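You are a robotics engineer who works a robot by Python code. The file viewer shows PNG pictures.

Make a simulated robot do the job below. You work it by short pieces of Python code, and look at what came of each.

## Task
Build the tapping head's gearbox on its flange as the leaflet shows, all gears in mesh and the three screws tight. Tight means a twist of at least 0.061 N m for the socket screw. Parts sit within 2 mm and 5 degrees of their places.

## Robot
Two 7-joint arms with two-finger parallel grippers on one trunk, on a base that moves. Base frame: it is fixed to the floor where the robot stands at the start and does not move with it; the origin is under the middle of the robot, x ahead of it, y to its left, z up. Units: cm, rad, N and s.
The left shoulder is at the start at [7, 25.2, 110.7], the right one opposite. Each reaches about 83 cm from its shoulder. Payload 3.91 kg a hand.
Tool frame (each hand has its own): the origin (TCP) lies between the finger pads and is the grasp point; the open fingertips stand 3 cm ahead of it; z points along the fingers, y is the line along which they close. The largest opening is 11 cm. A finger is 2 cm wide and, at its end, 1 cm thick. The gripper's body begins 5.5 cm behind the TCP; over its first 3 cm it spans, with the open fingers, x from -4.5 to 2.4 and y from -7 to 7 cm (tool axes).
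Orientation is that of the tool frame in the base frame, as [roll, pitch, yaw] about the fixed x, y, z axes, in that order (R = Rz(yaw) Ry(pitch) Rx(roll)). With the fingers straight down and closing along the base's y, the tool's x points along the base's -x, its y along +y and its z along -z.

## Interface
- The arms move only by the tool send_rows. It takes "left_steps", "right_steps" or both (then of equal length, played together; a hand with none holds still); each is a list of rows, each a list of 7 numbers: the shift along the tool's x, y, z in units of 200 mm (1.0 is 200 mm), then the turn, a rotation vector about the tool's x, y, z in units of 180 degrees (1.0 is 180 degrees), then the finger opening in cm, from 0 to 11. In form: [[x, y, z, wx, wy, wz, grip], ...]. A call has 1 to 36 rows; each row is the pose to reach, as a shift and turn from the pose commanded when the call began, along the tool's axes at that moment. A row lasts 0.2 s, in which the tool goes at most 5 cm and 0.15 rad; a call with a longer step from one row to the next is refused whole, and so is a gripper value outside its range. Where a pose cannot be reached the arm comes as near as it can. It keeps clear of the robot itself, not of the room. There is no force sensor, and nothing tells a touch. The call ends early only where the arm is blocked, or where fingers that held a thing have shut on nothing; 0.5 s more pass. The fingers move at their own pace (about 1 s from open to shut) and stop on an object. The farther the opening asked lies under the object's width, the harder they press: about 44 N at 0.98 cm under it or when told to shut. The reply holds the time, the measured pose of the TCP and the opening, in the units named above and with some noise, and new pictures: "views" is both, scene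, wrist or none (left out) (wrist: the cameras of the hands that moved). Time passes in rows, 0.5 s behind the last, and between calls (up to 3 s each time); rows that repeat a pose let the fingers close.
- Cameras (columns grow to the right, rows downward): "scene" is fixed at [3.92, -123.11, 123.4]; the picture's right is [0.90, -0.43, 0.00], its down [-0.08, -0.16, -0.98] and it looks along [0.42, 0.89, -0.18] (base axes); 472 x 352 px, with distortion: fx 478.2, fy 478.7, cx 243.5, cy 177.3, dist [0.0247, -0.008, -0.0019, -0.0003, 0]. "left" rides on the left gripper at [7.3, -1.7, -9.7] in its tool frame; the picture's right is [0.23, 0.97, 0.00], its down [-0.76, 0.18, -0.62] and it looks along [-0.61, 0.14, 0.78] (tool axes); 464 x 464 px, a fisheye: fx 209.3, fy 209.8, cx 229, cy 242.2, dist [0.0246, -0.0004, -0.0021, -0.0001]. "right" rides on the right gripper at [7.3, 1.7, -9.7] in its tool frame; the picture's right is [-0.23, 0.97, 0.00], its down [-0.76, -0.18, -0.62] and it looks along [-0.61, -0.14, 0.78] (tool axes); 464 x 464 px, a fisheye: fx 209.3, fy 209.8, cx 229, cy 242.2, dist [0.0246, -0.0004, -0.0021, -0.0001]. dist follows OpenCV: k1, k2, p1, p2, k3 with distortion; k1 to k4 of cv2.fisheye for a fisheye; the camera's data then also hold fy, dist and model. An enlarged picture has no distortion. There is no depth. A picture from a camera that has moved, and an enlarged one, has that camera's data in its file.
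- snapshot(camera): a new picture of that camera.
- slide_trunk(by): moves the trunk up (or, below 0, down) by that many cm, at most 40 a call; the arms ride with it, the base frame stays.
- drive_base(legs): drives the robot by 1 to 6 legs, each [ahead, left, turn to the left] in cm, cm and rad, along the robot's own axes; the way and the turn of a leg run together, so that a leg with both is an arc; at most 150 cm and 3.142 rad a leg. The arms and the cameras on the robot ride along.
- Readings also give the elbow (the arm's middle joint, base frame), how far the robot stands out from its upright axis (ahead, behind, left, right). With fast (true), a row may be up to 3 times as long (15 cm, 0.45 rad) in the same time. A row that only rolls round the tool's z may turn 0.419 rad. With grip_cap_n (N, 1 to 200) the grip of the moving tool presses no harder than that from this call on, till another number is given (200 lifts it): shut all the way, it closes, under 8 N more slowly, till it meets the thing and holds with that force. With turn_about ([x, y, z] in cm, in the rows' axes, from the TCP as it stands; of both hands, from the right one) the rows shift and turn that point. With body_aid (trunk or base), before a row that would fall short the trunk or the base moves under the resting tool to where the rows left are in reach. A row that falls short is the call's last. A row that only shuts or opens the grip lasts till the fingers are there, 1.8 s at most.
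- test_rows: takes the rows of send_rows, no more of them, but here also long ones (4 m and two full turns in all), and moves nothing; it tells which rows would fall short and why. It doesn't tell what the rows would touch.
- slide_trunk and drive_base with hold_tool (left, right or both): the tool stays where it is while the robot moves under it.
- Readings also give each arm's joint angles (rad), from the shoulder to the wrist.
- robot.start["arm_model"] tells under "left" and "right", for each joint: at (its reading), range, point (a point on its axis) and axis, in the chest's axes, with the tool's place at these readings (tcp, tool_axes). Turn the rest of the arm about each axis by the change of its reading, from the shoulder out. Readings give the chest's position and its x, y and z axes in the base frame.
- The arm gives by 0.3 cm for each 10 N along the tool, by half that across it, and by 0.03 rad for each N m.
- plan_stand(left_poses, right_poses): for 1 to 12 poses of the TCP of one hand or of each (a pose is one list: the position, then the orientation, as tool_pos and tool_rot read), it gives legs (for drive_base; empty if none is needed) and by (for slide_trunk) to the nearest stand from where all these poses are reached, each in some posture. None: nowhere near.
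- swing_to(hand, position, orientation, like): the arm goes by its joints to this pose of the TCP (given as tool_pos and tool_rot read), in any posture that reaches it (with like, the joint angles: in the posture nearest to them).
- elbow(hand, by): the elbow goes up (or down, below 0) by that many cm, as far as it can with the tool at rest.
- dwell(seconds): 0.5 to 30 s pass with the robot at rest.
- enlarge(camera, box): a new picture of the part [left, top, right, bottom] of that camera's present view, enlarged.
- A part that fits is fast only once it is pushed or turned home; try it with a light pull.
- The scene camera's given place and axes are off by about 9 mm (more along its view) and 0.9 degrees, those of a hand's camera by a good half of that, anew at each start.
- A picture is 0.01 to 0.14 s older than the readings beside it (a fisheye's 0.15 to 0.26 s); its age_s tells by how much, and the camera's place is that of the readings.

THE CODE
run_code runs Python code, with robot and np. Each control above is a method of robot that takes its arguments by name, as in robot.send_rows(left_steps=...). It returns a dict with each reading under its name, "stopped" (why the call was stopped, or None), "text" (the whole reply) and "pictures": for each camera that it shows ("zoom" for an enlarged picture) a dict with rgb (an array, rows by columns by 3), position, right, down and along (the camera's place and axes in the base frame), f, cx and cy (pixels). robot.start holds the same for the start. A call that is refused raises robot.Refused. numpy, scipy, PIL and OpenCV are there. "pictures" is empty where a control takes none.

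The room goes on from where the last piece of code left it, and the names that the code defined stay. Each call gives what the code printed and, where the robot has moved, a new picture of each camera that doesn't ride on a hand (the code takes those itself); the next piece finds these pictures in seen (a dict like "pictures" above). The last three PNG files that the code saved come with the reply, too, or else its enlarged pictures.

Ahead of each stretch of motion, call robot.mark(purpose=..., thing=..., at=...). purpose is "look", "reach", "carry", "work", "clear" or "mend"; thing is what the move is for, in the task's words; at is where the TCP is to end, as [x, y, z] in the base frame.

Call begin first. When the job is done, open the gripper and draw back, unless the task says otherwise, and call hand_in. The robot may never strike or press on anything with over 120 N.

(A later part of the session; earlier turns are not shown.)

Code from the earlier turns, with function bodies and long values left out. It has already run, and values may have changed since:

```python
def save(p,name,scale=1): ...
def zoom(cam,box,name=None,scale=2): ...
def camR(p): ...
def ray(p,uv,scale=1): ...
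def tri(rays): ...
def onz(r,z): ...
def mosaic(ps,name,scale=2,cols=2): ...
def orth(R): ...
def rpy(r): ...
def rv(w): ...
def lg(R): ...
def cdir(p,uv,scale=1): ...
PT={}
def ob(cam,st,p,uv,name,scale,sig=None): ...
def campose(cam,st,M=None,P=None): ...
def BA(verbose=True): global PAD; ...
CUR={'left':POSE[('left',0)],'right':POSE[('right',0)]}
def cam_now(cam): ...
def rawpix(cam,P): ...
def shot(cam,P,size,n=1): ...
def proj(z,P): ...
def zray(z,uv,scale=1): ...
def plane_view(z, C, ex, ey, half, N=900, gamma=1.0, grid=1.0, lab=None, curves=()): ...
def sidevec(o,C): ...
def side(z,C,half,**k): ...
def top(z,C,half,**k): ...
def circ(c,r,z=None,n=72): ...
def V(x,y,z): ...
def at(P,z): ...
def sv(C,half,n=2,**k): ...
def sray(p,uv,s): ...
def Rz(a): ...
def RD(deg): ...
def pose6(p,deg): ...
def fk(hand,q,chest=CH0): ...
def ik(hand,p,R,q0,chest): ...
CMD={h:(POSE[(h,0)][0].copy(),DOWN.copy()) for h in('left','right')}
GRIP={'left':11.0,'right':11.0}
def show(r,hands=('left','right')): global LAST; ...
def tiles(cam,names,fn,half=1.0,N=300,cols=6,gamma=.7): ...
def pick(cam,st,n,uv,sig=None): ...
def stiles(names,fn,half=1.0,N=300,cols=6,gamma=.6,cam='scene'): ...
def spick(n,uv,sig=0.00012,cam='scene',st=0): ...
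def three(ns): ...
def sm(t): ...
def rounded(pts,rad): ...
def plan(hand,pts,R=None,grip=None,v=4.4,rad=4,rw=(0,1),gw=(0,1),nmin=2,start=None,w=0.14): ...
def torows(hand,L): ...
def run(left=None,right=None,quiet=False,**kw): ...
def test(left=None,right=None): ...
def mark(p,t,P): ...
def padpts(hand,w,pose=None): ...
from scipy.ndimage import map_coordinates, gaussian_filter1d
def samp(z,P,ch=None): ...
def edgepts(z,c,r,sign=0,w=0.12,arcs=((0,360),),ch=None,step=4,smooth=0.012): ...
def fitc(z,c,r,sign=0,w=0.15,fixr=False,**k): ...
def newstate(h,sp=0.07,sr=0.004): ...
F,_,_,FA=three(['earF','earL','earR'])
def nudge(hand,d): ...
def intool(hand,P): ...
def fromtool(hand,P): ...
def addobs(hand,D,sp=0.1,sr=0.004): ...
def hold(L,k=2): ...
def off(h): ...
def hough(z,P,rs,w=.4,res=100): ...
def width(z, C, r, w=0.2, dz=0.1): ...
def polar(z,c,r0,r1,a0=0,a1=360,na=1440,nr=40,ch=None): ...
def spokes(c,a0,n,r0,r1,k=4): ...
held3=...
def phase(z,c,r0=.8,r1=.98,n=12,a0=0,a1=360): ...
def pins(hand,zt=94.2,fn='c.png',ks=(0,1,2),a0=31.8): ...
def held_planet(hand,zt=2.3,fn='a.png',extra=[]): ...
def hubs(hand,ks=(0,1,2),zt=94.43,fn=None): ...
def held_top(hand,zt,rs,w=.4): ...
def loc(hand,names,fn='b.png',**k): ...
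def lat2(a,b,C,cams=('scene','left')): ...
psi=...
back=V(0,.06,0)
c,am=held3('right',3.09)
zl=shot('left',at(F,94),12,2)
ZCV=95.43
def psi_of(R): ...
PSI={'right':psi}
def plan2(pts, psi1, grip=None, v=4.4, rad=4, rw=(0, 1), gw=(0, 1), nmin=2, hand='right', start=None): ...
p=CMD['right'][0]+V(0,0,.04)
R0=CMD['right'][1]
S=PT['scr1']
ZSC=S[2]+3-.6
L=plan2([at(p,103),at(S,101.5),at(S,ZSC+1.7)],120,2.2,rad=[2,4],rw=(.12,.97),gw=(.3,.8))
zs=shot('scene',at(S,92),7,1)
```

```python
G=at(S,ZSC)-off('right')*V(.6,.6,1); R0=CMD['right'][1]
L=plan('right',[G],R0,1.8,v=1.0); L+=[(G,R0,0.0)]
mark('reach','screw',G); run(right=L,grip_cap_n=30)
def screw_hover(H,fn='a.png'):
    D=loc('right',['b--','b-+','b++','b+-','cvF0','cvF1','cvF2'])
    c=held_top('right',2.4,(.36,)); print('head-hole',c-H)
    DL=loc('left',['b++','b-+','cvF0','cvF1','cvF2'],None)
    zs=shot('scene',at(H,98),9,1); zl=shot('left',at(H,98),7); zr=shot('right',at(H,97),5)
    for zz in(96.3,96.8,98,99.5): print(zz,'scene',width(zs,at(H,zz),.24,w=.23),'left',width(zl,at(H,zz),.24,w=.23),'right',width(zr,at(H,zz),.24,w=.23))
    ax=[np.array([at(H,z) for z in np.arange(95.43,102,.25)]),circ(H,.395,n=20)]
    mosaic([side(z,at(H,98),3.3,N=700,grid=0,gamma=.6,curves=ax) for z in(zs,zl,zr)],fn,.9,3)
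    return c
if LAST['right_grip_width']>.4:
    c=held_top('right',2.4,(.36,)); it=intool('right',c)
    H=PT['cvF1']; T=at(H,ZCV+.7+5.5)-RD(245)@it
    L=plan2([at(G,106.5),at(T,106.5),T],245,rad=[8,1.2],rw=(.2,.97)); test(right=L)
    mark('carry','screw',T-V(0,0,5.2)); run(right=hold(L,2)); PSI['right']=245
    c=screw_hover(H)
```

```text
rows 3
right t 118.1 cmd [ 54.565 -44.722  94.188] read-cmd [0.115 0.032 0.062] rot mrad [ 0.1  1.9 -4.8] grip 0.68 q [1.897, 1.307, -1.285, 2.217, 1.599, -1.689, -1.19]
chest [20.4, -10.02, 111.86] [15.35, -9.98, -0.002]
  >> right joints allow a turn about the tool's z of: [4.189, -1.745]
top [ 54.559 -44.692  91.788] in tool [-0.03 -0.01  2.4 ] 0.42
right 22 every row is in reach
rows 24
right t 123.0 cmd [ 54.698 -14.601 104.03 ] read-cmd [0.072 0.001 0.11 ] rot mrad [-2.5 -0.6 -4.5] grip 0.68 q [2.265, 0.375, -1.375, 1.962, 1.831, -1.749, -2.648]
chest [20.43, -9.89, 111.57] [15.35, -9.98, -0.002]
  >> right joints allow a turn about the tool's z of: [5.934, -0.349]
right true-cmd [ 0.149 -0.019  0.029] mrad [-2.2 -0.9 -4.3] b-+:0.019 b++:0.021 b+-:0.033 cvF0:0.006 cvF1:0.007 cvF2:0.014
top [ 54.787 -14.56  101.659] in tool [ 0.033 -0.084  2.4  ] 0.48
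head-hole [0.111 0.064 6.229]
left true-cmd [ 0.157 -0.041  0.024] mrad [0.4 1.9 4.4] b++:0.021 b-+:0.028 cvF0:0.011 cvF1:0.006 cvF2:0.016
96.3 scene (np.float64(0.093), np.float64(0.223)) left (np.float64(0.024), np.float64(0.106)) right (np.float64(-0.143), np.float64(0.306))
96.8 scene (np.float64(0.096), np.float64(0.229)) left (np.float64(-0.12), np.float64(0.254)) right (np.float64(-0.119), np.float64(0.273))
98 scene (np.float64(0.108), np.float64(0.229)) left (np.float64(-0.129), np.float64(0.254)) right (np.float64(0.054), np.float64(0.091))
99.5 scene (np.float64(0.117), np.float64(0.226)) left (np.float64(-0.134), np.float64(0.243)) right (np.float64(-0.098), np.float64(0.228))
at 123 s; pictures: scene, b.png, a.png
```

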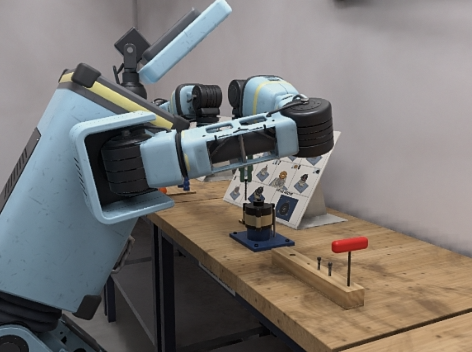

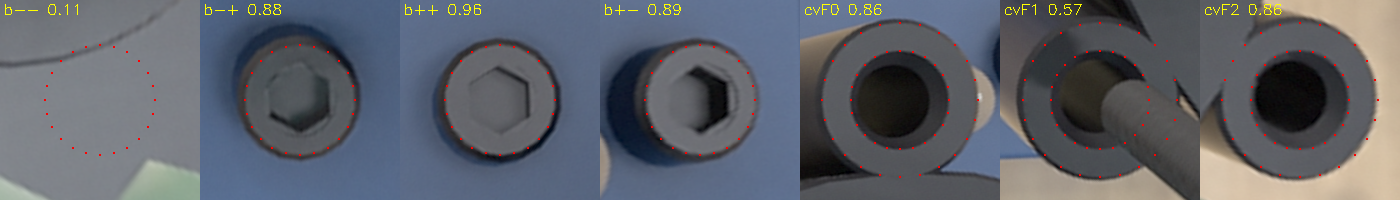

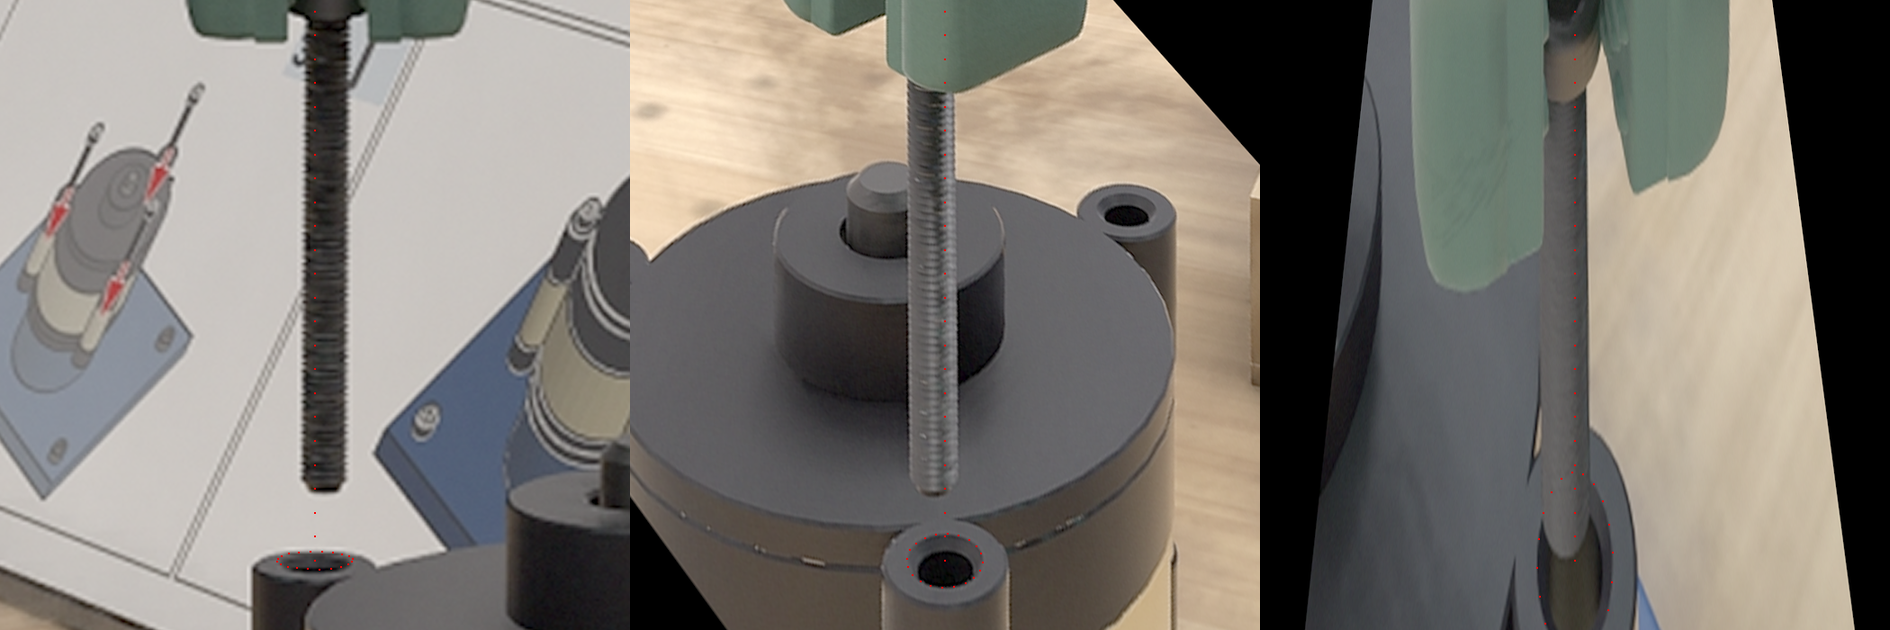

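```python
p=CMD['right'][0]+V(-.08,-.03,0); R0=CMD['right'][1]
mark('carry','screw',p-V(0,0,5.2)); run(right=hold([(p-V(0,0,d),R0,0.0) for d in(.3,.6,.78)],2))
def screw_off(H,zs=(96.3,97,98)):
    a=shot('scene',at(H,97),7,1); b=shot('left',at(H,97),6)
    for zz in zs:
        ws,wl=width(a,at(H,zz),.24,w=.2),width(b,at(H,zz),.24,w=.2); print(zz,np.array(ws),np.array(wl),lat2(ws[0],wl[0],H))
    return a,b
D=loc('right',['b-+','b++','b+-','cvF0','cvF1','cvF2'],None); DL=loc('left',['b++','b-+','cvF0','cvF1','cvF2'],None)
a,b=screw_off(H)
mosaic([side(z,at(H,96),1.5,N=500,grid=0,gamma=.6,curves=[circ(H,.395,n=20)]) for z in(a,b)],'a.png',1,2)
```

```text
rows 5
right t 124.1 cmd [ 54.618 -14.631 103.25 ] read-cmd [ 0.052  0.011 -0.01 ] rot mrad [-4.2 -2.   2.5] grip 0.68 q [2.248, 0.375, -1.384, 1.974, 1.812, -1.738, -2.649]
chest [20.43, -9.9, 111.57] [15.35, -9.98, -0.002]
  >> right joints allow a turn about the tool's z of: [5.934, -0.349]
right true-cmd [ 0.134  0.07  -0.109] mrad [-2.5 -0.6  2.4] b-+:0.015 b++:0.014 b+-:0.026 cvF0:0.009 cvF1:0.005 cvF2:0.019
left true-cmd [ 0.149 -0.026  0.01 ] mrad [0.4 2.1 4.6] b++:0.018 b-+:0.023 cvF0:0.008 cvF1:0.006 cvF2:0.014
96.3 [-0.     0.232] [-0.056  0.252] [0.033 0.069 0.   ]
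97 [0.009 0.229] [-0.062  0.252] [0.041 0.065 0.   ]
98 [0.015 0.229] [-0.069  0.254] [0.048 0.066 0.   ]
at 124 s; pictures: scene, a.png
```

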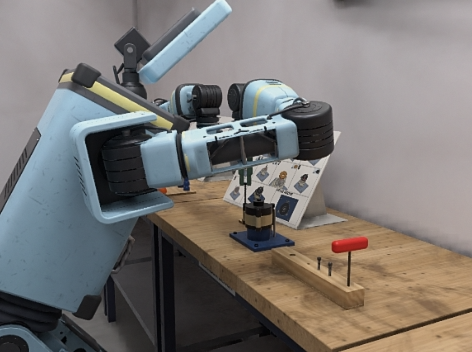

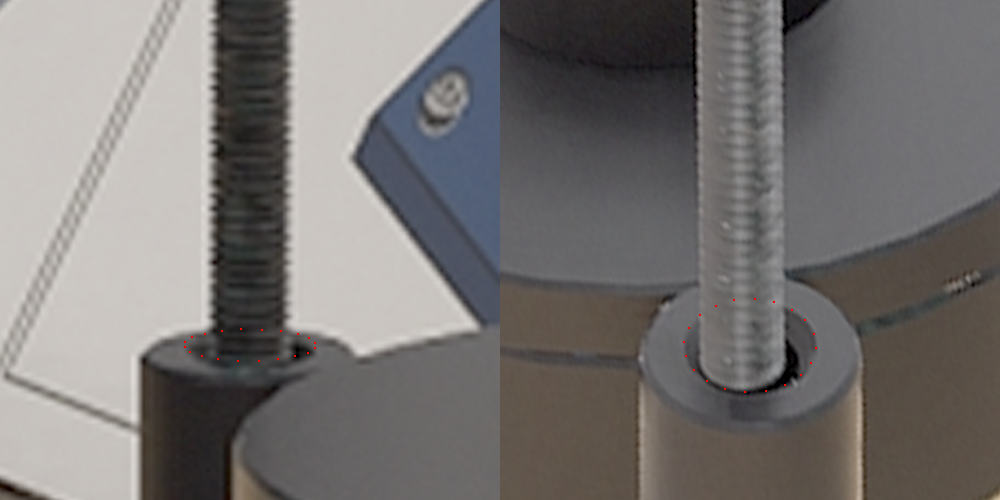

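```python
p=CMD['right'][0]+V(-.03,-.07,0); R0=CMD['right'][1]
mark('carry','screw',p-V(0,0,4.6)); run(right=hold([(p-V(0,0,d),R0,0.0) for d in(.3,.8,1.3,1.7,2.1,2.7,3.4,3.95,4.3,4.5,4.65)],2))
def screw_state(H,fn='a.png',zt=2.4,names=('b--','b-+','b++','b+-','cvF0','cvF1','cvF2')):
    D=loc('right',[n for n in names if np.linalg.norm(PT[n]-H)>1],None); DL=loc('left',['b++','b-+']+[n for n in names if n[0]=='c' and np.linalg.norm(PT[n]-H)>1],None)
    c=held_top('right',zt,(.36,)); print('head-hole',c-H)
    a=shot('scene',at(H,95.5),7,1); b=shot('left',at(H,95.5),5); zr=shot('right',c,3)
    mosaic([side(z,at(H,95.5),2,N=600,grid=.5,gamma=.6) for z in(a,b)]+[top(zr,c,.8,N=600,grid=0,gamma=.6)],fn,1,3); return c
c=screw_state(H)
```

```text
rows 13
right t 126.9 cmd [ 54.588 -14.701  98.6  ] read-cmd [0.132 0.071 0.16 ] rot mrad [-1.9 -4.2  1.5] grip 0.68 q [2.168, 0.389, -1.435, 2.021, 1.714, -1.688, -2.637]
chest [20.42, -9.89, 111.57] [15.35, -9.98, -0.002]
  >> right joints allow a turn about the tool's z of: [5.934, -0.349]
right true-cmd [0.082 0.067 0.096] mrad [-3.1 -3.2  2.8] b-+:0.007 b++:0.010 b+-:0.197 cvF0:0.021 cvF2:0.010
left true-cmd [ 0.148  0.023 -0.028] mrad [-0.5  1.2  3.8] b++:0.011 b-+:0.004 cvF0:0.004
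top [ 54.596 -14.581  96.296] in tool [ 0.02 -0.1   2.4 ] 0.45
head-hole [-0.08   0.043  0.866]
at 127 s; pictures: scene, a.png
```

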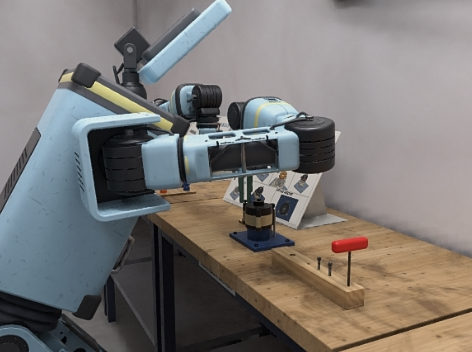

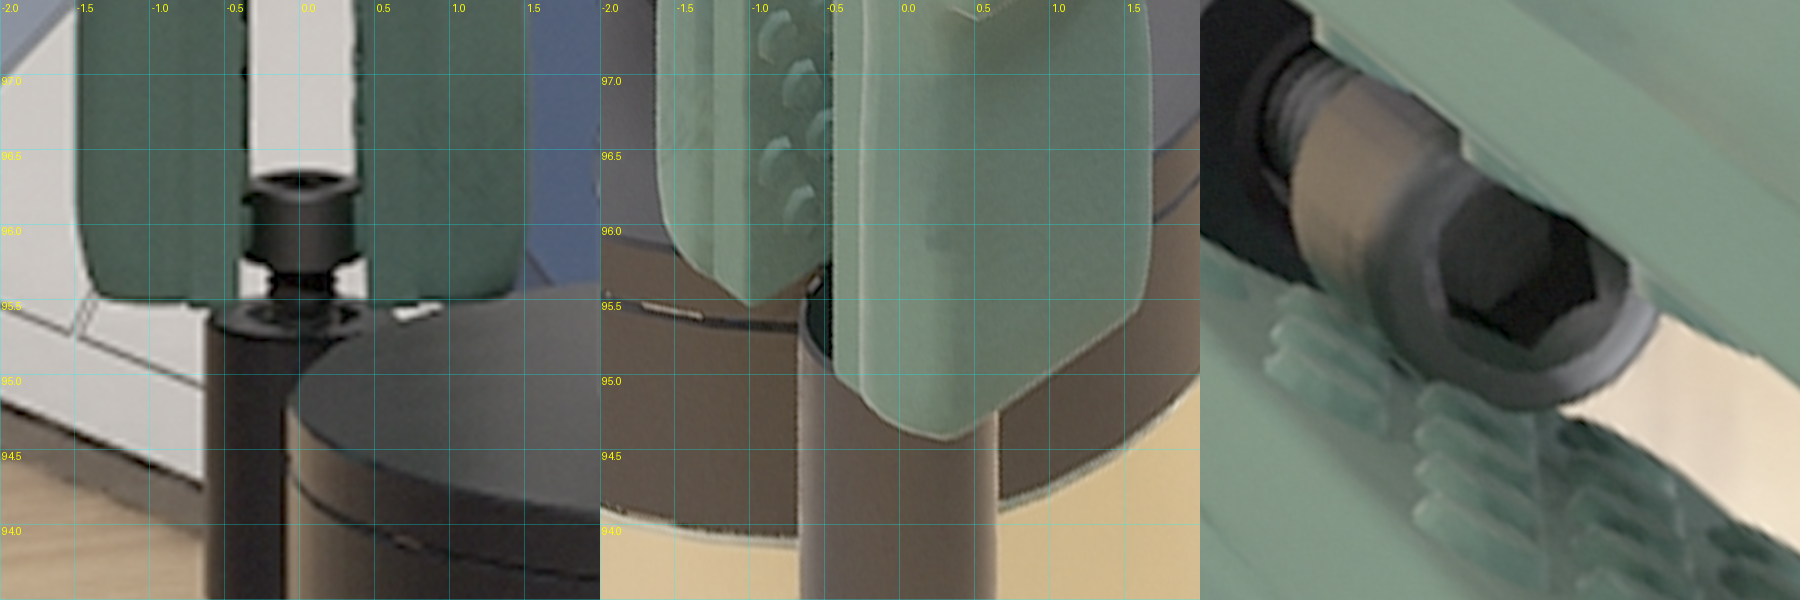

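```python
def roll(p,a0,a1,g,step=23.5):
    n=int(np.ceil(abs(a1-a0)/step))+1
    d=np.ones(n); 
    if n>1: d[0]=d[-1]=.5
    a=a0+(a1-a0)*np.cumsum(d)/d.sum()
    return [(np.array(p),RD(x),g) for x in a]
p=CMD['right'][0].copy()
L=roll(p,245,-70,0.0); test(right=L)
mark('work','screw',p); run(right=hold(L,2)); PSI['right']=-70
c=screw_state(H)
```

```text
right 15 right hand would fall short: row 9, 10, 11, 12, 13, 14, 15 (row 9: joint 6, 7 at its end (1 is at the shoulder); short by 0.0 cm and 2.548 rad; another posture of the arm reaches the last pose; with body_aid the robot looks for a place from which the rows are in reach)
rows 17
right t 130.4 cmd [ 54.588 -14.701  98.6  ] read-cmd [-0.028  0.041  0.09 ] rot mrad [-0.4 -1.8 -4.9] grip 0.68 q [2.534, 0.37, -1.822, 2.021, 1.922, -1.328, 2.78]
chest [20.44, -10.1, 111.8] [15.35, -9.98, -0.002]
  >> right joints allow a turn about the tool's z of: [0.524, -5.76]
right true-cmd [0.083 0.042 0.005] mrad [ 0.3 -1.9 -3.5] b-+:0.006 b++:0.009 cvF0:0.002
left true-cmd [ 0.16  -0.039 -0.061] mrad [-0.5  1.5  4.3] b++:0.010 b-+:0.017 cvF0:0.008 cvF2:0.014
top [ 54.593 -14.64   96.205] in tool [ 0.046 -0.071  2.4  ] 0.47
head-hole [-0.083 -0.016  0.775]
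at 130 s; pictures: scene, a.png
```

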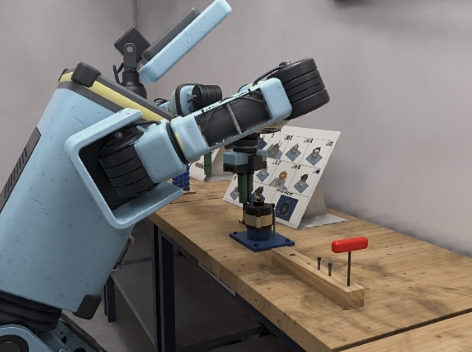

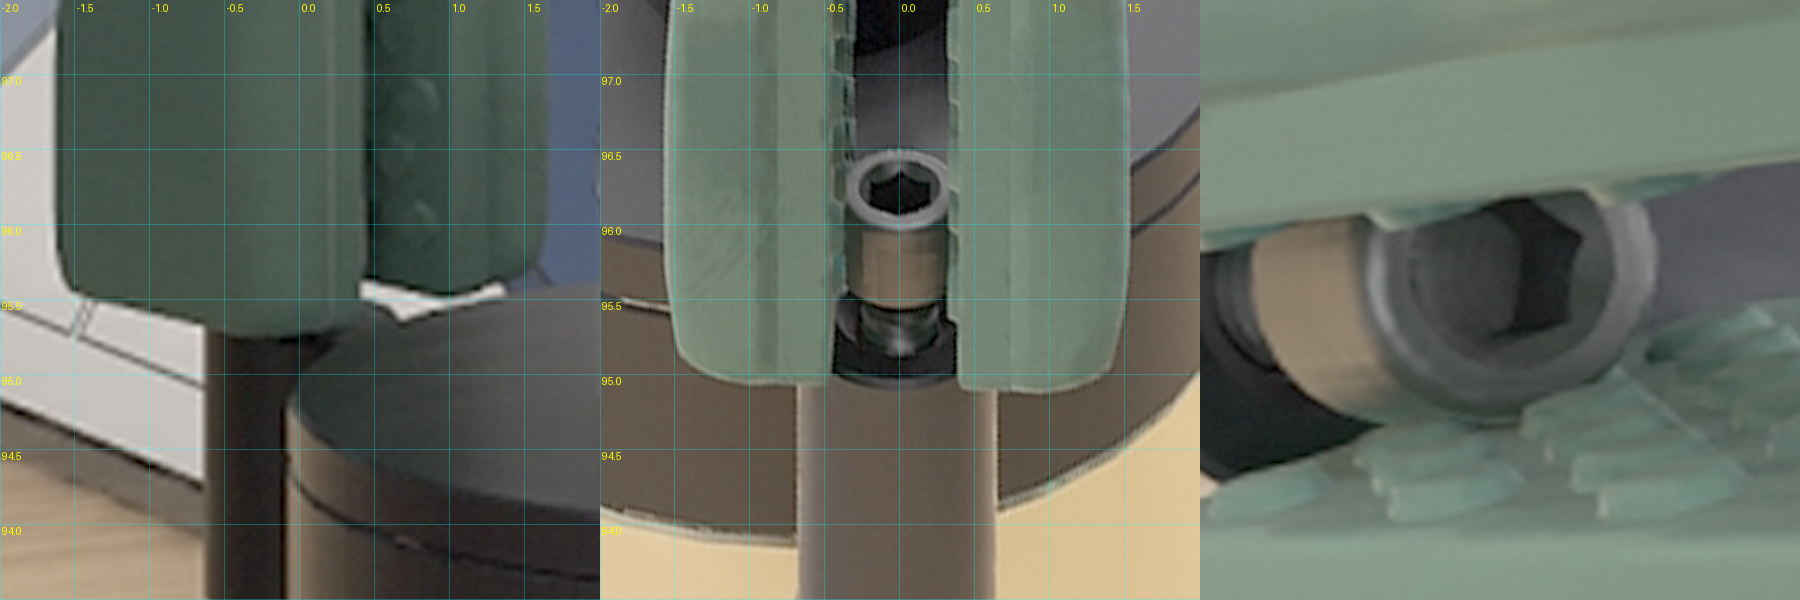

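```python
def hexang(z,c):
    # direction of a corner of the socket, mod 60 (edge below the chamfer)
    best=[]
    for a in np.arange(0,60,1.):
        s=0
        for k in range(6):
            n=np.radians(a+30+60*k); u=V(np.cos(n),np.sin(n),0); t=V(-u[1],u[0],0)
            P=c-V(0,0,.05)+np.linspace(-.1,.1,9)[:,None]*t
            s+=max(abs((samp(z,P+u*(r+.012))-samp(z,P+u*(r-.012))).mean()) for r in np.arange(.17,.25,.008))
        best.append(s)
    return float(np.argmax(gaussian_filter1d(best,2,mode='wrap')))
def stroke(p,a1=-70,a0=245,cap=12,look=True):
    ims=[]
    L=[(np.array(p),CMD['right'][1],1.6)]+roll(p,PSI['right'],a0,1.6)+[(np.array(p),RD(a0),0.0)]
    r=run(right=L,quiet=True,grip_cap_n=cap); PSI['right']=a0; w0=r['right_grip_width']
    assert not r['stopped'] and .5<w0<1.0,w0
    ims.append(side(shot('scene',at(H,95.8),4),at(H,95.8),.8,N=300,grid=.2,gamma=.6))
    def hx():
        P=fromtool('right',V(0,0,2.6)); R=CUR['right'][1]; return plane_view(shot('right',P,2),P,-R[:,1],-R[:,0],.7,N=300,grid=0,gamma=.5)
    ims.append(hx())
    r=run(right=hold(roll(p,a0,a1,0.0),1),quiet=True); PSI['right']=a1
    ims.append(hx())
    print('t',r['time'],'grip',w0,r['right_grip_width'],'read-cmd',np.array(r['right_tool_pos'])-p,np.round(lg(rpy(r['right_tool_rot'])@CMD['right'][1].T)*1000,1),'elbow',r['right_elbow'],r['stopped'])
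    global LAST; LAST=r
    return ims
p=CMD['right'][0]+V(0,0,.06)
mark('work','screw',p); IM=[]
for i in range(3): IM+=stroke(p)
mosaic(IM,'b.png',1,6)
c=screw_state(H,zt=2.62)
```

```text
t 138.6 grip 0.73 0.68 read-cmd [ 0.142 -0.069  0.01 ] [ 1.8 -2.1 -1.9] elbow [51.18, -44.5, 123.77] None
t 147.1 grip 0.73 0.72 read-cmd [ 0.052  0.001 -0.07 ] [1.7 1.2 2.1] elbow [51.25, -44.92, 123.99] None
t 155.3 grip 0.74 0.73 read-cmd [ 0.072  0.021 -0.05 ] [ 2.8 -1.8 -2.9] elbow [50.92, -44.93, 123.67] None
right true-cmd [ 0.064  0.072 -0.068] mrad [ 1.4 -0.7 39.7] b-+:0.005 b++:0.005 cvF0:0.000
left true-cmd [ 0.179 -0.057 -0.024] mrad [-0.5  1.5  4.3] b++:0.012 b-+:0.019 cvF0:0.010 cvF2:0.017
top [ 54.562 -14.633  95.972] in tool [ 0.028 -0.087  2.62 ] 0.44
head-hole [-0.114 -0.01   0.542]
at 155 s; pictures: scene, b.png, a.png
```

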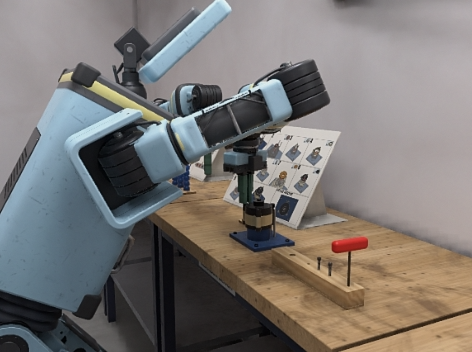

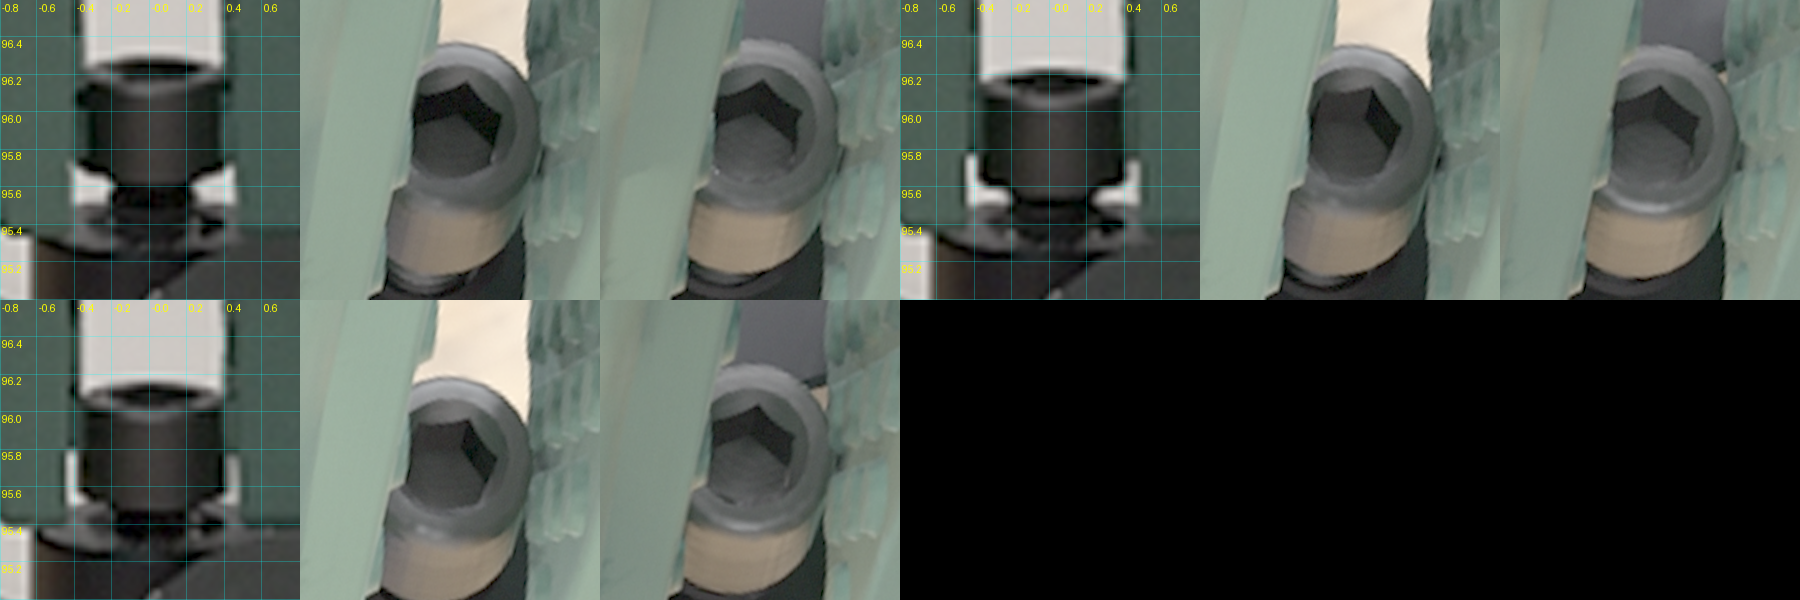

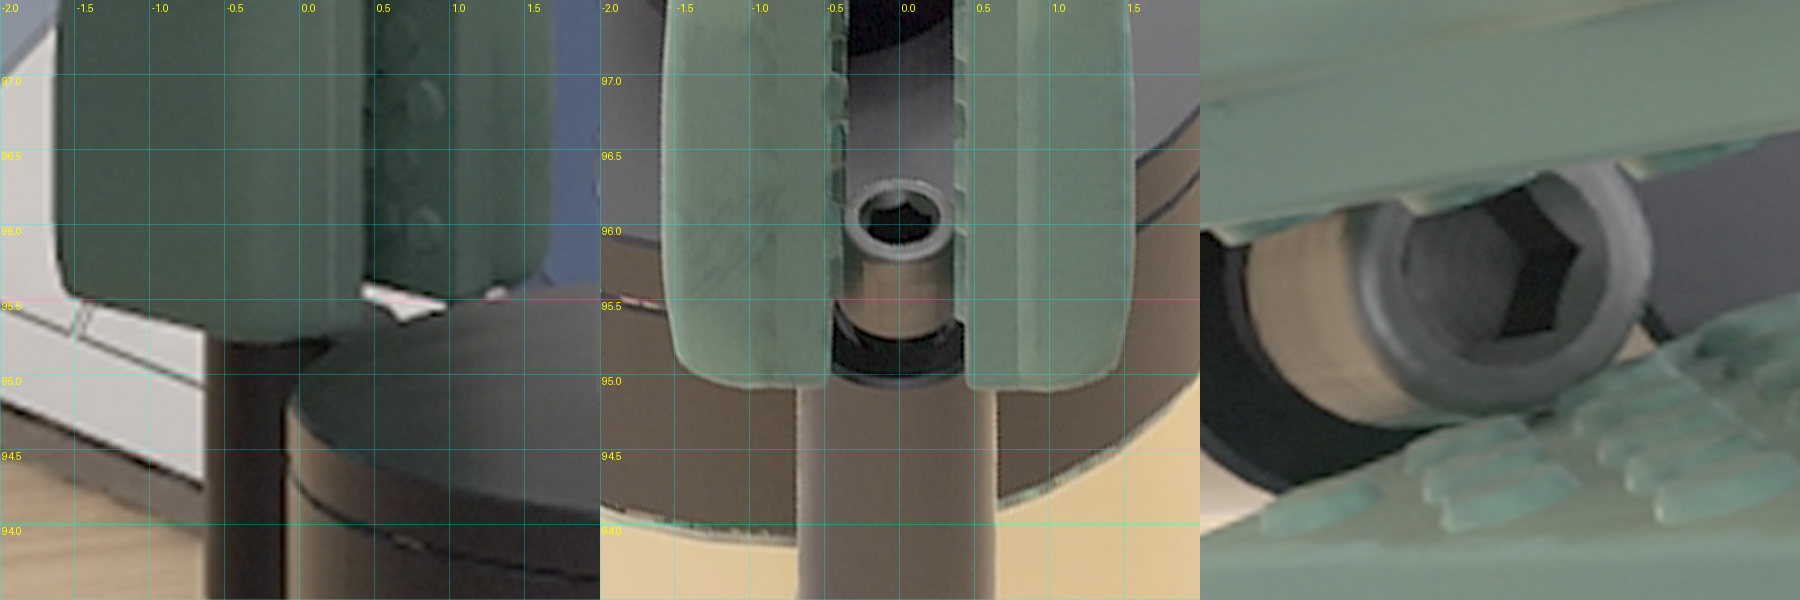

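```python
mark('work','screw',p); IM=stroke(p)
def fetch_hover(name,psi_g=90):
    global S
    p=CMD['right'][0]; R0=CMD['right'][1]
    mark('clear','screw',at(p,102)); run(right=[(p,R0,1.7)],quiet=True)
    S=PT[name]
    L=plan2([at(p,102.5),at(S,102),at(S,ZSC+1.7)],psi_g,2.1,rad=[2,4],rw=(.08,.97),gw=(.3,.8)); test(right=L)
    mark('reach','screw',at(S,ZSC)); run(right=hold(L,2)); PSI['right']=psi_g
fetch_hover('scr2')
D=loc('right',['scr2','scr3','b--','b+-'])
print(intool('right',S))
zs=shot('scene',at(S,92),7,1); zl=shot('left',at(H,95.6),3)
mosaic([side(zs,at(S,92),2.5,N=600,grid=.5,gamma=.6,curves=[padpts('right',LAST['right_grip_width'])]),side(zl,at(H,95.6),1,N=600,grid=0,gamma=.6)],'a.png',1,2); mosaic(IM,'c.png',1,3)
```

```text
t 163.5 grip 0.77 0.76 read-cmd [0.072 0.071 0.08 ] [0.4 1.8 1.1] elbow [52.01, -44.51, 122.87] None
right 25 every row is in reach
rows 27
right t 170.2 cmd [ 54.722 -48.171  95.917] read-cmd [ 0.028  0.051 -0.027] rot mrad [ 2.  -2.6 -3.2] grip 2.05 q [2.26, 1.386, -1.642, 2.164, 1.66, -1.639, -0.792]
chest [20.33, -10.01, 111.94] [15.35, -9.98, -0.002]
  >> right joints allow a turn about the tool's z of: [3.665, -2.094]
right true-cmd [ 0.092  0.029 -0.03 ] mrad [ 1.  -1.3 -1.5] scr2:0.001 scr3:0.001
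[0.033 0.098 4.068]
at 170 s; pictures: scene, b.png, a.png, c.png
```

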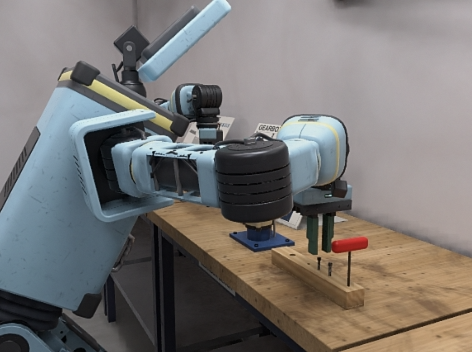

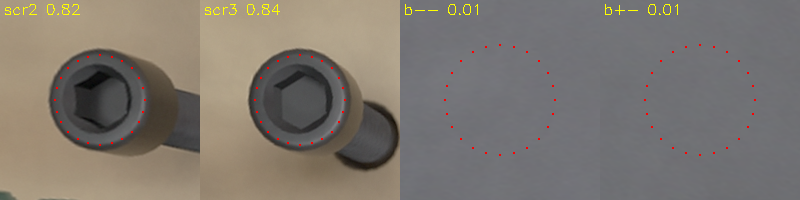

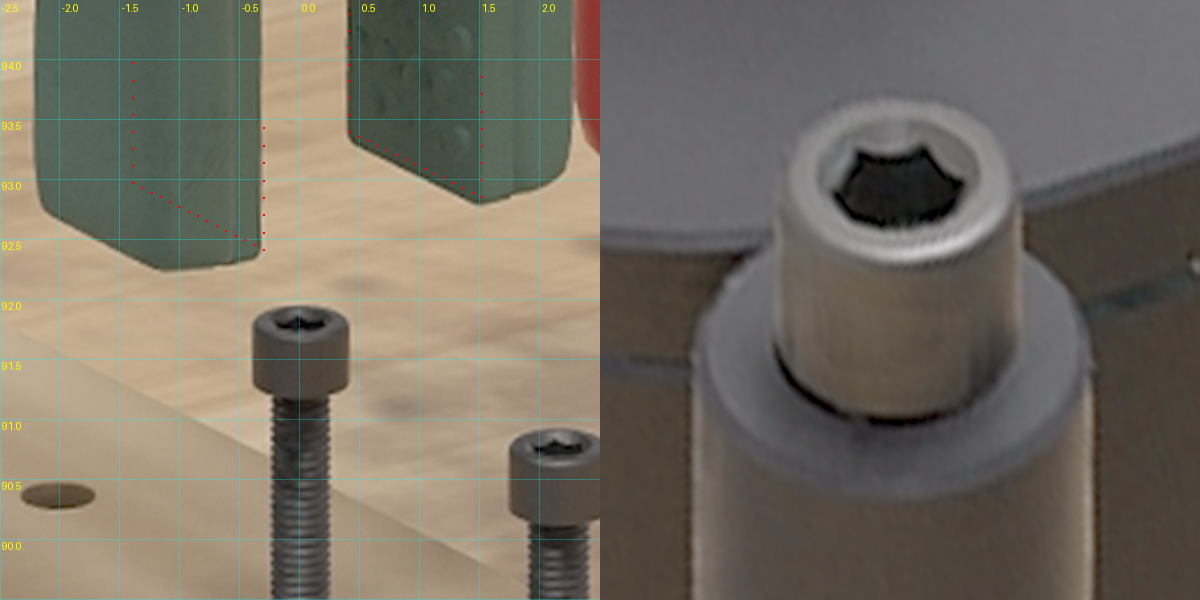

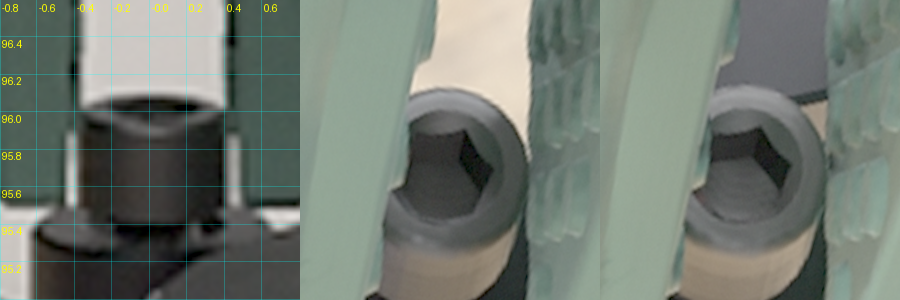

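```python
def fetch_carry(Hn,a0):
    global H
    G=at(S,ZSC)-off('right')*V(.6,.6,1); R0=CMD['right'][1]
    L=plan('right',[G],R0,1.7,v=1.0); L+=[(G,R0,0.0)]
    mark('reach','screw',G); run(right=L,grip_cap_n=30)
    assert LAST['right_grip_width']>.4
    c=held_top('right',2.4,(.36,))
    H=PT[Hn]; T=at(H,ZCV+.6+5.5+2.4)+V(-.08,-.04,0)
    L=plan2([at(G,106.5),at(T,106.5),T],a0,rad=[8,1.2],rw=(.15,.95)); test(right=L)
    mark('carry','screw',T-V(0,0,5.2)); run(right=hold(L,2)); PSI['right']=a0
    return screw_hover(H)
c=fetch_carry('cvF0',235)
a,b=screw_off(H)
```

```text
rows 3
right t 171.7 cmd [ 54.666 -48.188  94.247] read-cmd [-0.036  0.088 -0.167] rot mrad [ 2.  -0.6 -3.2] grip 0.75 q [2.222, 1.395, -1.658, 2.175, 1.625, -1.6, -0.791]
chest [20.33, -10.02, 111.94] [15.35, -9.98, -0.002]
  >> right joints allow a turn about the tool's z of: [3.665, -2.094]
top [ 54.703 -48.132  91.847] in tool [-0.056 -0.037  2.4  ] 0.51
right 25 every row is in reach
rows 27
right t 177.2 cmd [ 60.691 -17.935 103.93 ] read-cmd [-0.001  0.065 -0.06 ] rot mrad [-1.2  0.1  3.1] grip 0.75 q [2.276, 0.45, -1.438, 1.82, 1.799, -1.737, -2.709]
chest [20.42, -9.97, 111.74] [15.35, -9.98, -0.002]
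  >> right joints allow a turn about the tool's z of: [5.934, -0.349]
right true-cmd [-0.078  0.056 -0.104] mrad [-1.7 -1.  -3.2] b-+:0.027 b++:0.042 b+-:0.032 cvF0:0.005 cvF1:0.008
top [ 60.503 -17.815 101.426] in tool [-0.009 -0.131  2.4  ] 0.47
head-hole [-0.268  0.08   5.996]
left true-cmd [ 0.126 -0.043 -0.019] mrad [0.4 1.1 5.1] b++:0.006 b-+:0.018 cvF0:0.005 cvF1:0.009 cvF2:0.014
96.3 scene (np.float64(-0.119), np.float64(0.231)) left (np.float64(0.117), np.float64(0.248)) right (np.float64(0.196), np.float64(0.249))
96.8 scene (np.float64(-0.11), np.float64(0.231)) left (np.float64(0.111), np.float64(0.248)) right (np.float64(0.034), np.float64(0.405))
98 scene (np.float64(-0.084), np.float64(0.232)) left (np.float64(0.1), np.float64(0.246)) right (np.float64(0.06), np.float64(0.359))
99.5 scene (np.float64(-0.059), np.float64(0.231)) left (np.float64(0.088), np.float64(0.246)) right (np.float64(0.147), np.float64(0.248))
96.3 [-0.119  0.231] [0.105 0.248] [-0.129  0.012  0.   ]
97 [-0.105  0.232] [0.1   0.249] [-0.118  0.003  0.   ]
98 [-0.084  0.232] [0.093 0.248] [-0.102 -0.011  0.   ]
at 177 s; pictures: scene, b.png, a.png
```

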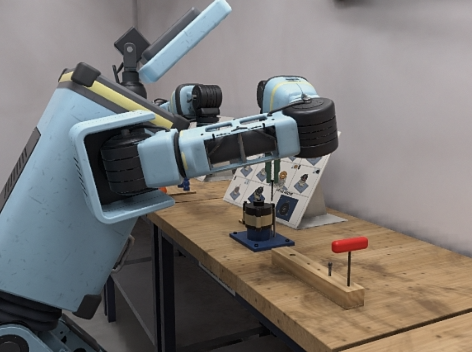

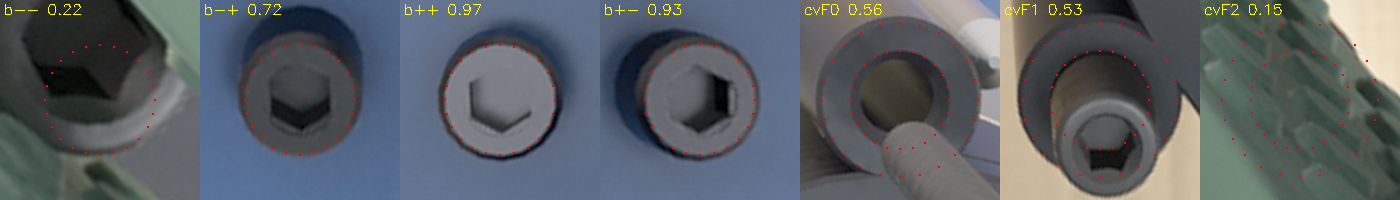

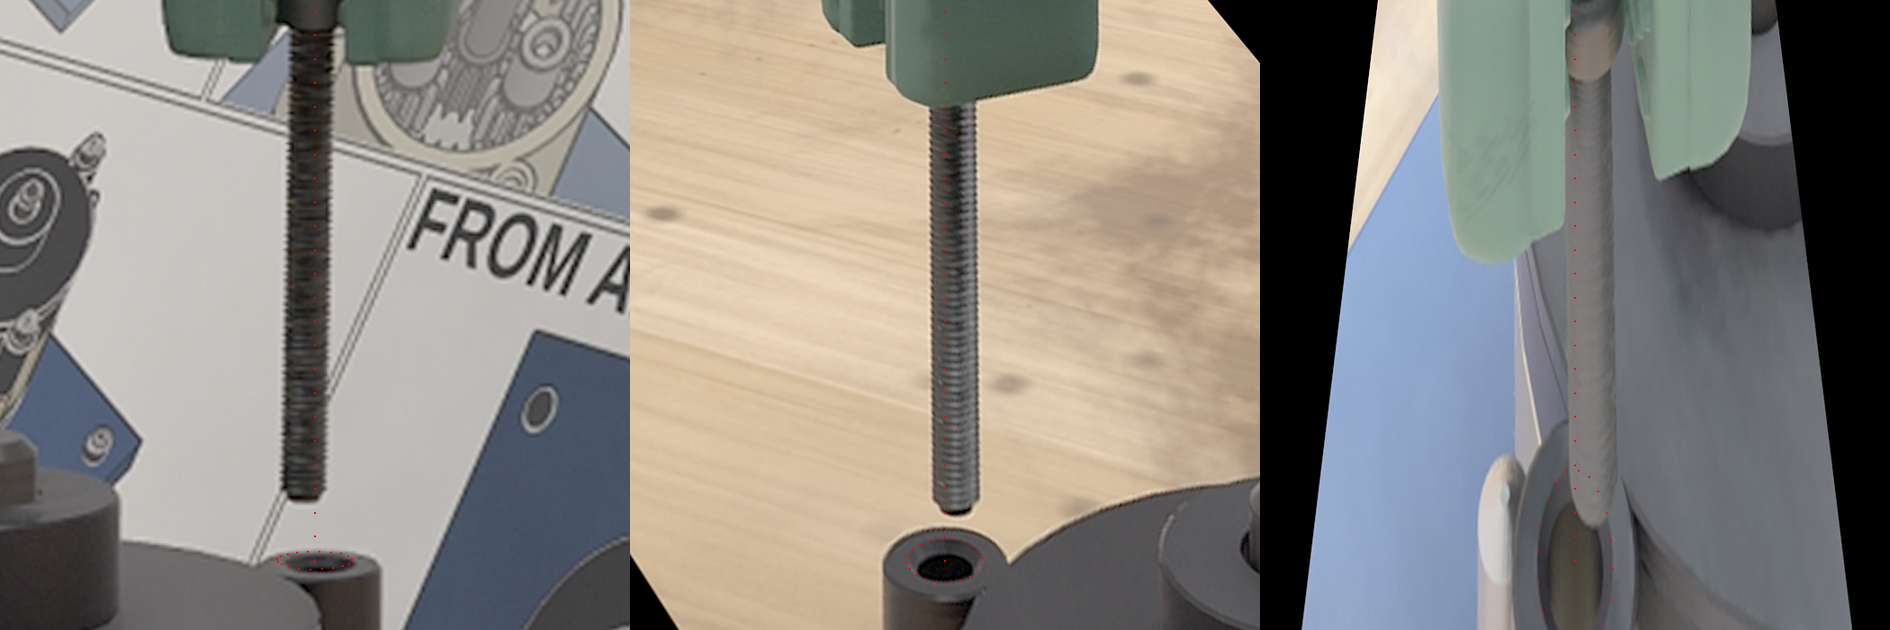

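```python
p=CMD['right'][0]+V(.10,-.04,0); R0=CMD['right'][1]
mark('carry','screw',p-V(0,0,5.2)); run(right=hold([(p-V(0,0,d),R0,0.0) for d in(.25,.5,.75)],2))
DL=loc('left',['b++','b-+','cvF2'],None)
a,b=screw_off(H,(96.3,97.5,99))
mosaic([side(z,at(H,96),1.5,N=500,grid=0,gamma=.6,curves=[circ(H,.395,n=20)]) for z in(a,b)],'a.png',1,2)
```

```text
rows 5
right t 178.3 cmd [ 60.791 -17.975 103.18 ] read-cmd [-0.041  0.085  0.08 ] rot mrad [-1.2  0.1  3.1] grip 0.75 q [2.262, 0.45, -1.443, 1.822, 1.785, -1.728, -2.709]
chest [20.42, -9.96, 111.74] [15.35, -9.98, -0.002]
  >> right joints allow a turn about the tool's z of: [5.934, -0.175]
left true-cmd [ 0.165 -0.003 -0.033] mrad [-0.6  1.5  4.1] b++:0.012 b-+:0.009 cvF2:0.005
96.3 [-0.038  0.231] [-0.066  0.248] [0.015 0.106 0.   ]
97.5 [-0.017  0.228] [-0.08   0.246] [0.035 0.099 0.   ]
99 [0.018 0.232] [-0.095  0.246] [0.064 0.079 0.   ]
at 178 s; pictures: scene, a.png
```

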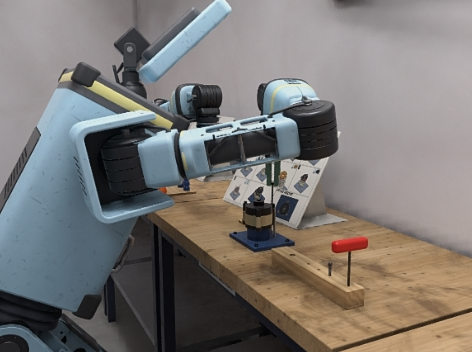

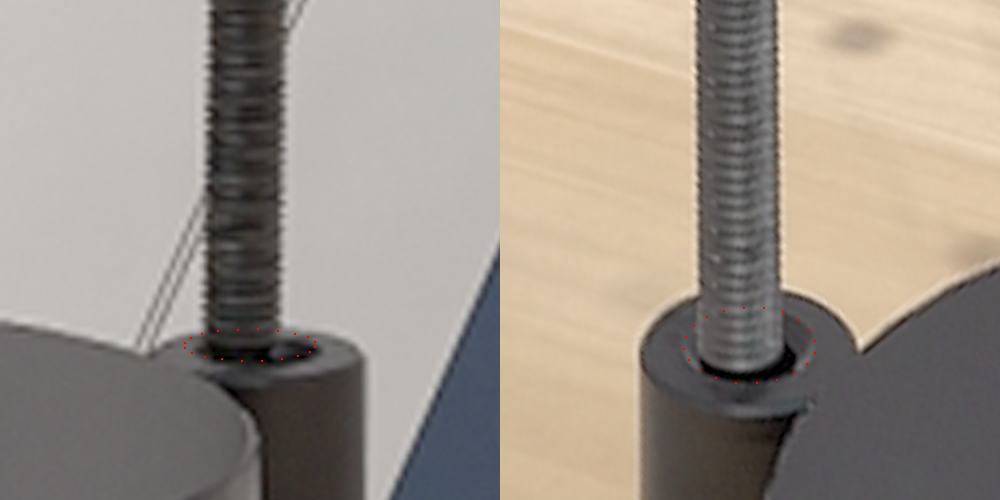

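```python
p=CMD['right'][0]+V(-.01,-.11,0); R0=CMD['right'][1]
mark('carry','screw',p-V(0,0,4.7)); run(right=hold([(p-V(0,0,d),R0,0.0) for d in(.1,.35,.8,1.3,1.75,2.2,2.8,3.5,4.0,4.35,4.55,4.7)],2))
c=screw_state(H,names=('b--','b-+','b++','b+-','cvF2'))
```

```text
rows 14
right t 181.2 cmd [ 60.781 -18.085  98.48 ] read-cmd [-0.081  0.195  0.22 ] rot mrad [ 0.5 -1.1  3.1] grip 0.75 q [2.201, 0.466, -1.503, 1.866, 1.71, -1.656, -2.698]
chest [20.28, -9.93, 111.62] [15.35, -9.98, -0.002]
  >> right joints allow a turn about the tool's z of: [5.76, -0.175]
right true-cmd [-0.063  0.109  0.037] mrad [ 0.3 -0.2  1.3] b-+:0.013 b++:0.017 b+-:0.011
left true-cmd [ 0.151 -0.012 -0.036] mrad [-0.9  1.9  4.3] b++:0.019 b-+:0.016 cvF2:0.007
top [ 60.623 -17.907  96.117] in tool [ 0.001 -0.117  2.4  ] 0.47
head-hole [-0.147 -0.012  0.687]
at 181 s; pictures: scene, a.png
```

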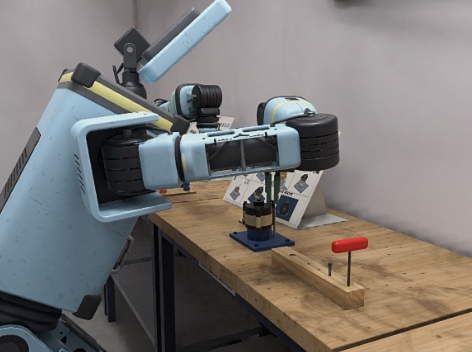

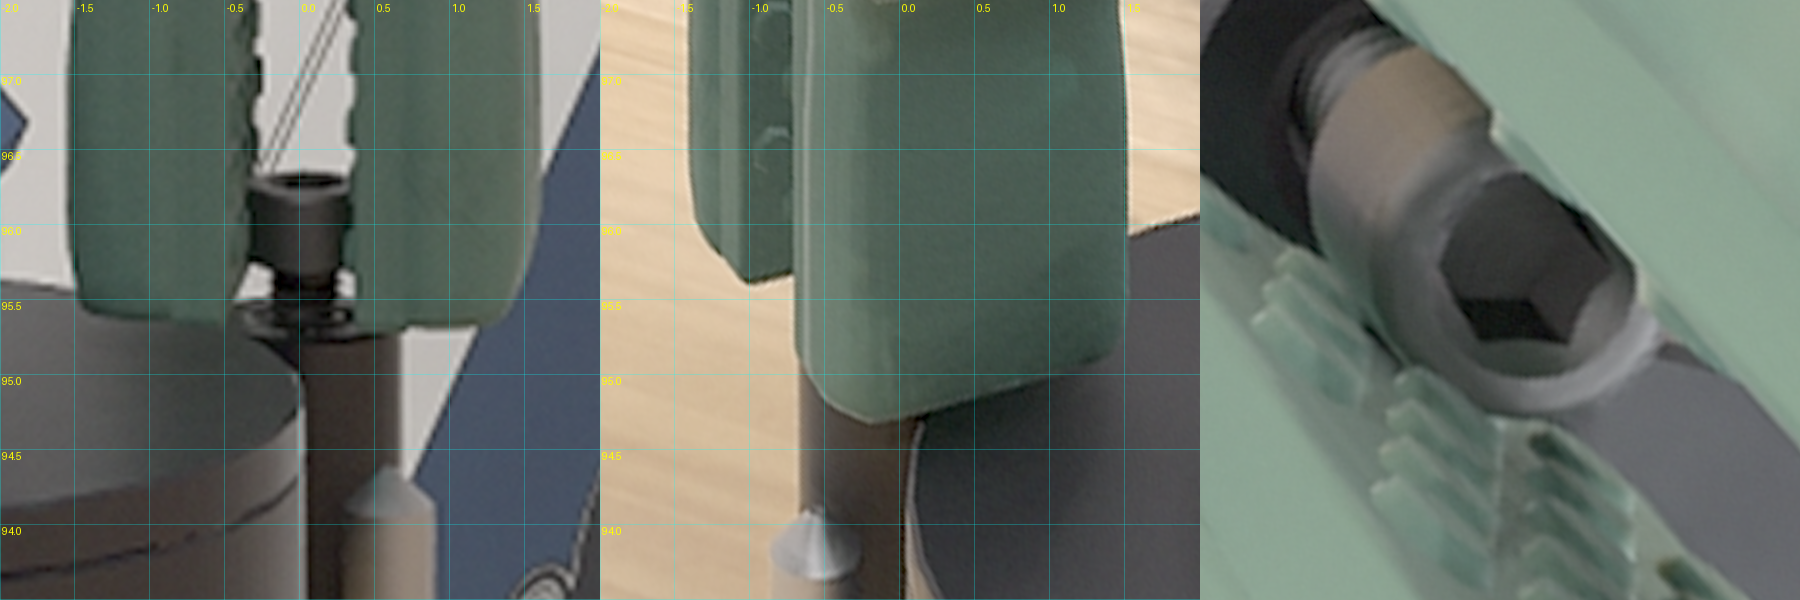

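```python
p=CMD['right'][0].copy()
mark('work','screw',p); run(right=roll(p,235,-80,0.0)); PSI['right']=-80
def hx():
    P=fromtool('right',V(0,0,2.6)); R=CUR['right'][1]; return plane_view(shot('right',P,2),P,-R[:,1],-R[:,0],.7,N=300,grid=0,gamma=.5)
def stroke(p,a1=-70,a0=245,cap=12,k=0):
    global LAST
    ims=[]; p=np.array(p); R0=CMD['right'][1]
    L=[(CMD['right'][0],R0,1.6)]
    if np.linalg.norm(p-CMD['right'][0])>1e-6:
        L+=[(p,RD(PSI['right']+8),1.6)]; PSI['right']+=8
    L+=roll(p,PSI['right'],a0,1.6)+[(p,RD(a0),0.0)]
    r=run(right=L,quiet=True,grip_cap_n=cap); PSI['right']=a0; w0=r['right_grip_width']
    assert not r['stopped'] and .5<w0<1.0,w0
    ims.append(side(shot('scene',at(H,95.8),4),at(H,95.8),.8,N=300,grid=.2,gamma=.6)); ims.append(hx())
    r=run(right=hold(roll(p,a0,a1,0.0),k),quiet=True); PSI['right']=a1
    ims.append(hx())
    print('t',r['time'],'grip',w0,r['right_grip_width'],'read-cmd',np.array(r['right_tool_pos'])-p,np.round(lg(rpy(r['right_tool_rot'])@CMD['right'][1].T)*1000,1),r['stopped'])
    LAST=r; assert not r['stopped']
    return ims
p=p+V(0,0,.17); IM=[]
for i in range(2): IM+=stroke(p,-80,235)
mosaic(IM,'b.png',1,6)
```

```text
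rows 15
right t 184.6 cmd [ 60.781 -18.085  98.48 ] read-cmd [-0.061  0.135  0.12 ] rot mrad [ 2.2 -1.2 -4.3] grip 0.73 q [2.508, 0.438, -1.864, 1.869, 1.913, -1.363, 2.733]
chest [20.41, -10.12, 111.53] [15.34, -9.98, -0.002]
  >> right joints allow a turn about the tool's z of: [0.524, -5.76]
t 193.3 grip 0.75 0.75 read-cmd [-0.031  0.175  0.05 ] [ 1.7  1.9 -8.3] None
t 202.0 grip 0.7 0.7 read-cmd [-0.121  0.115 -0.08 ] [-3.1  0.1 -2.3] None
at 202 s; pictures: scene, b.png
```

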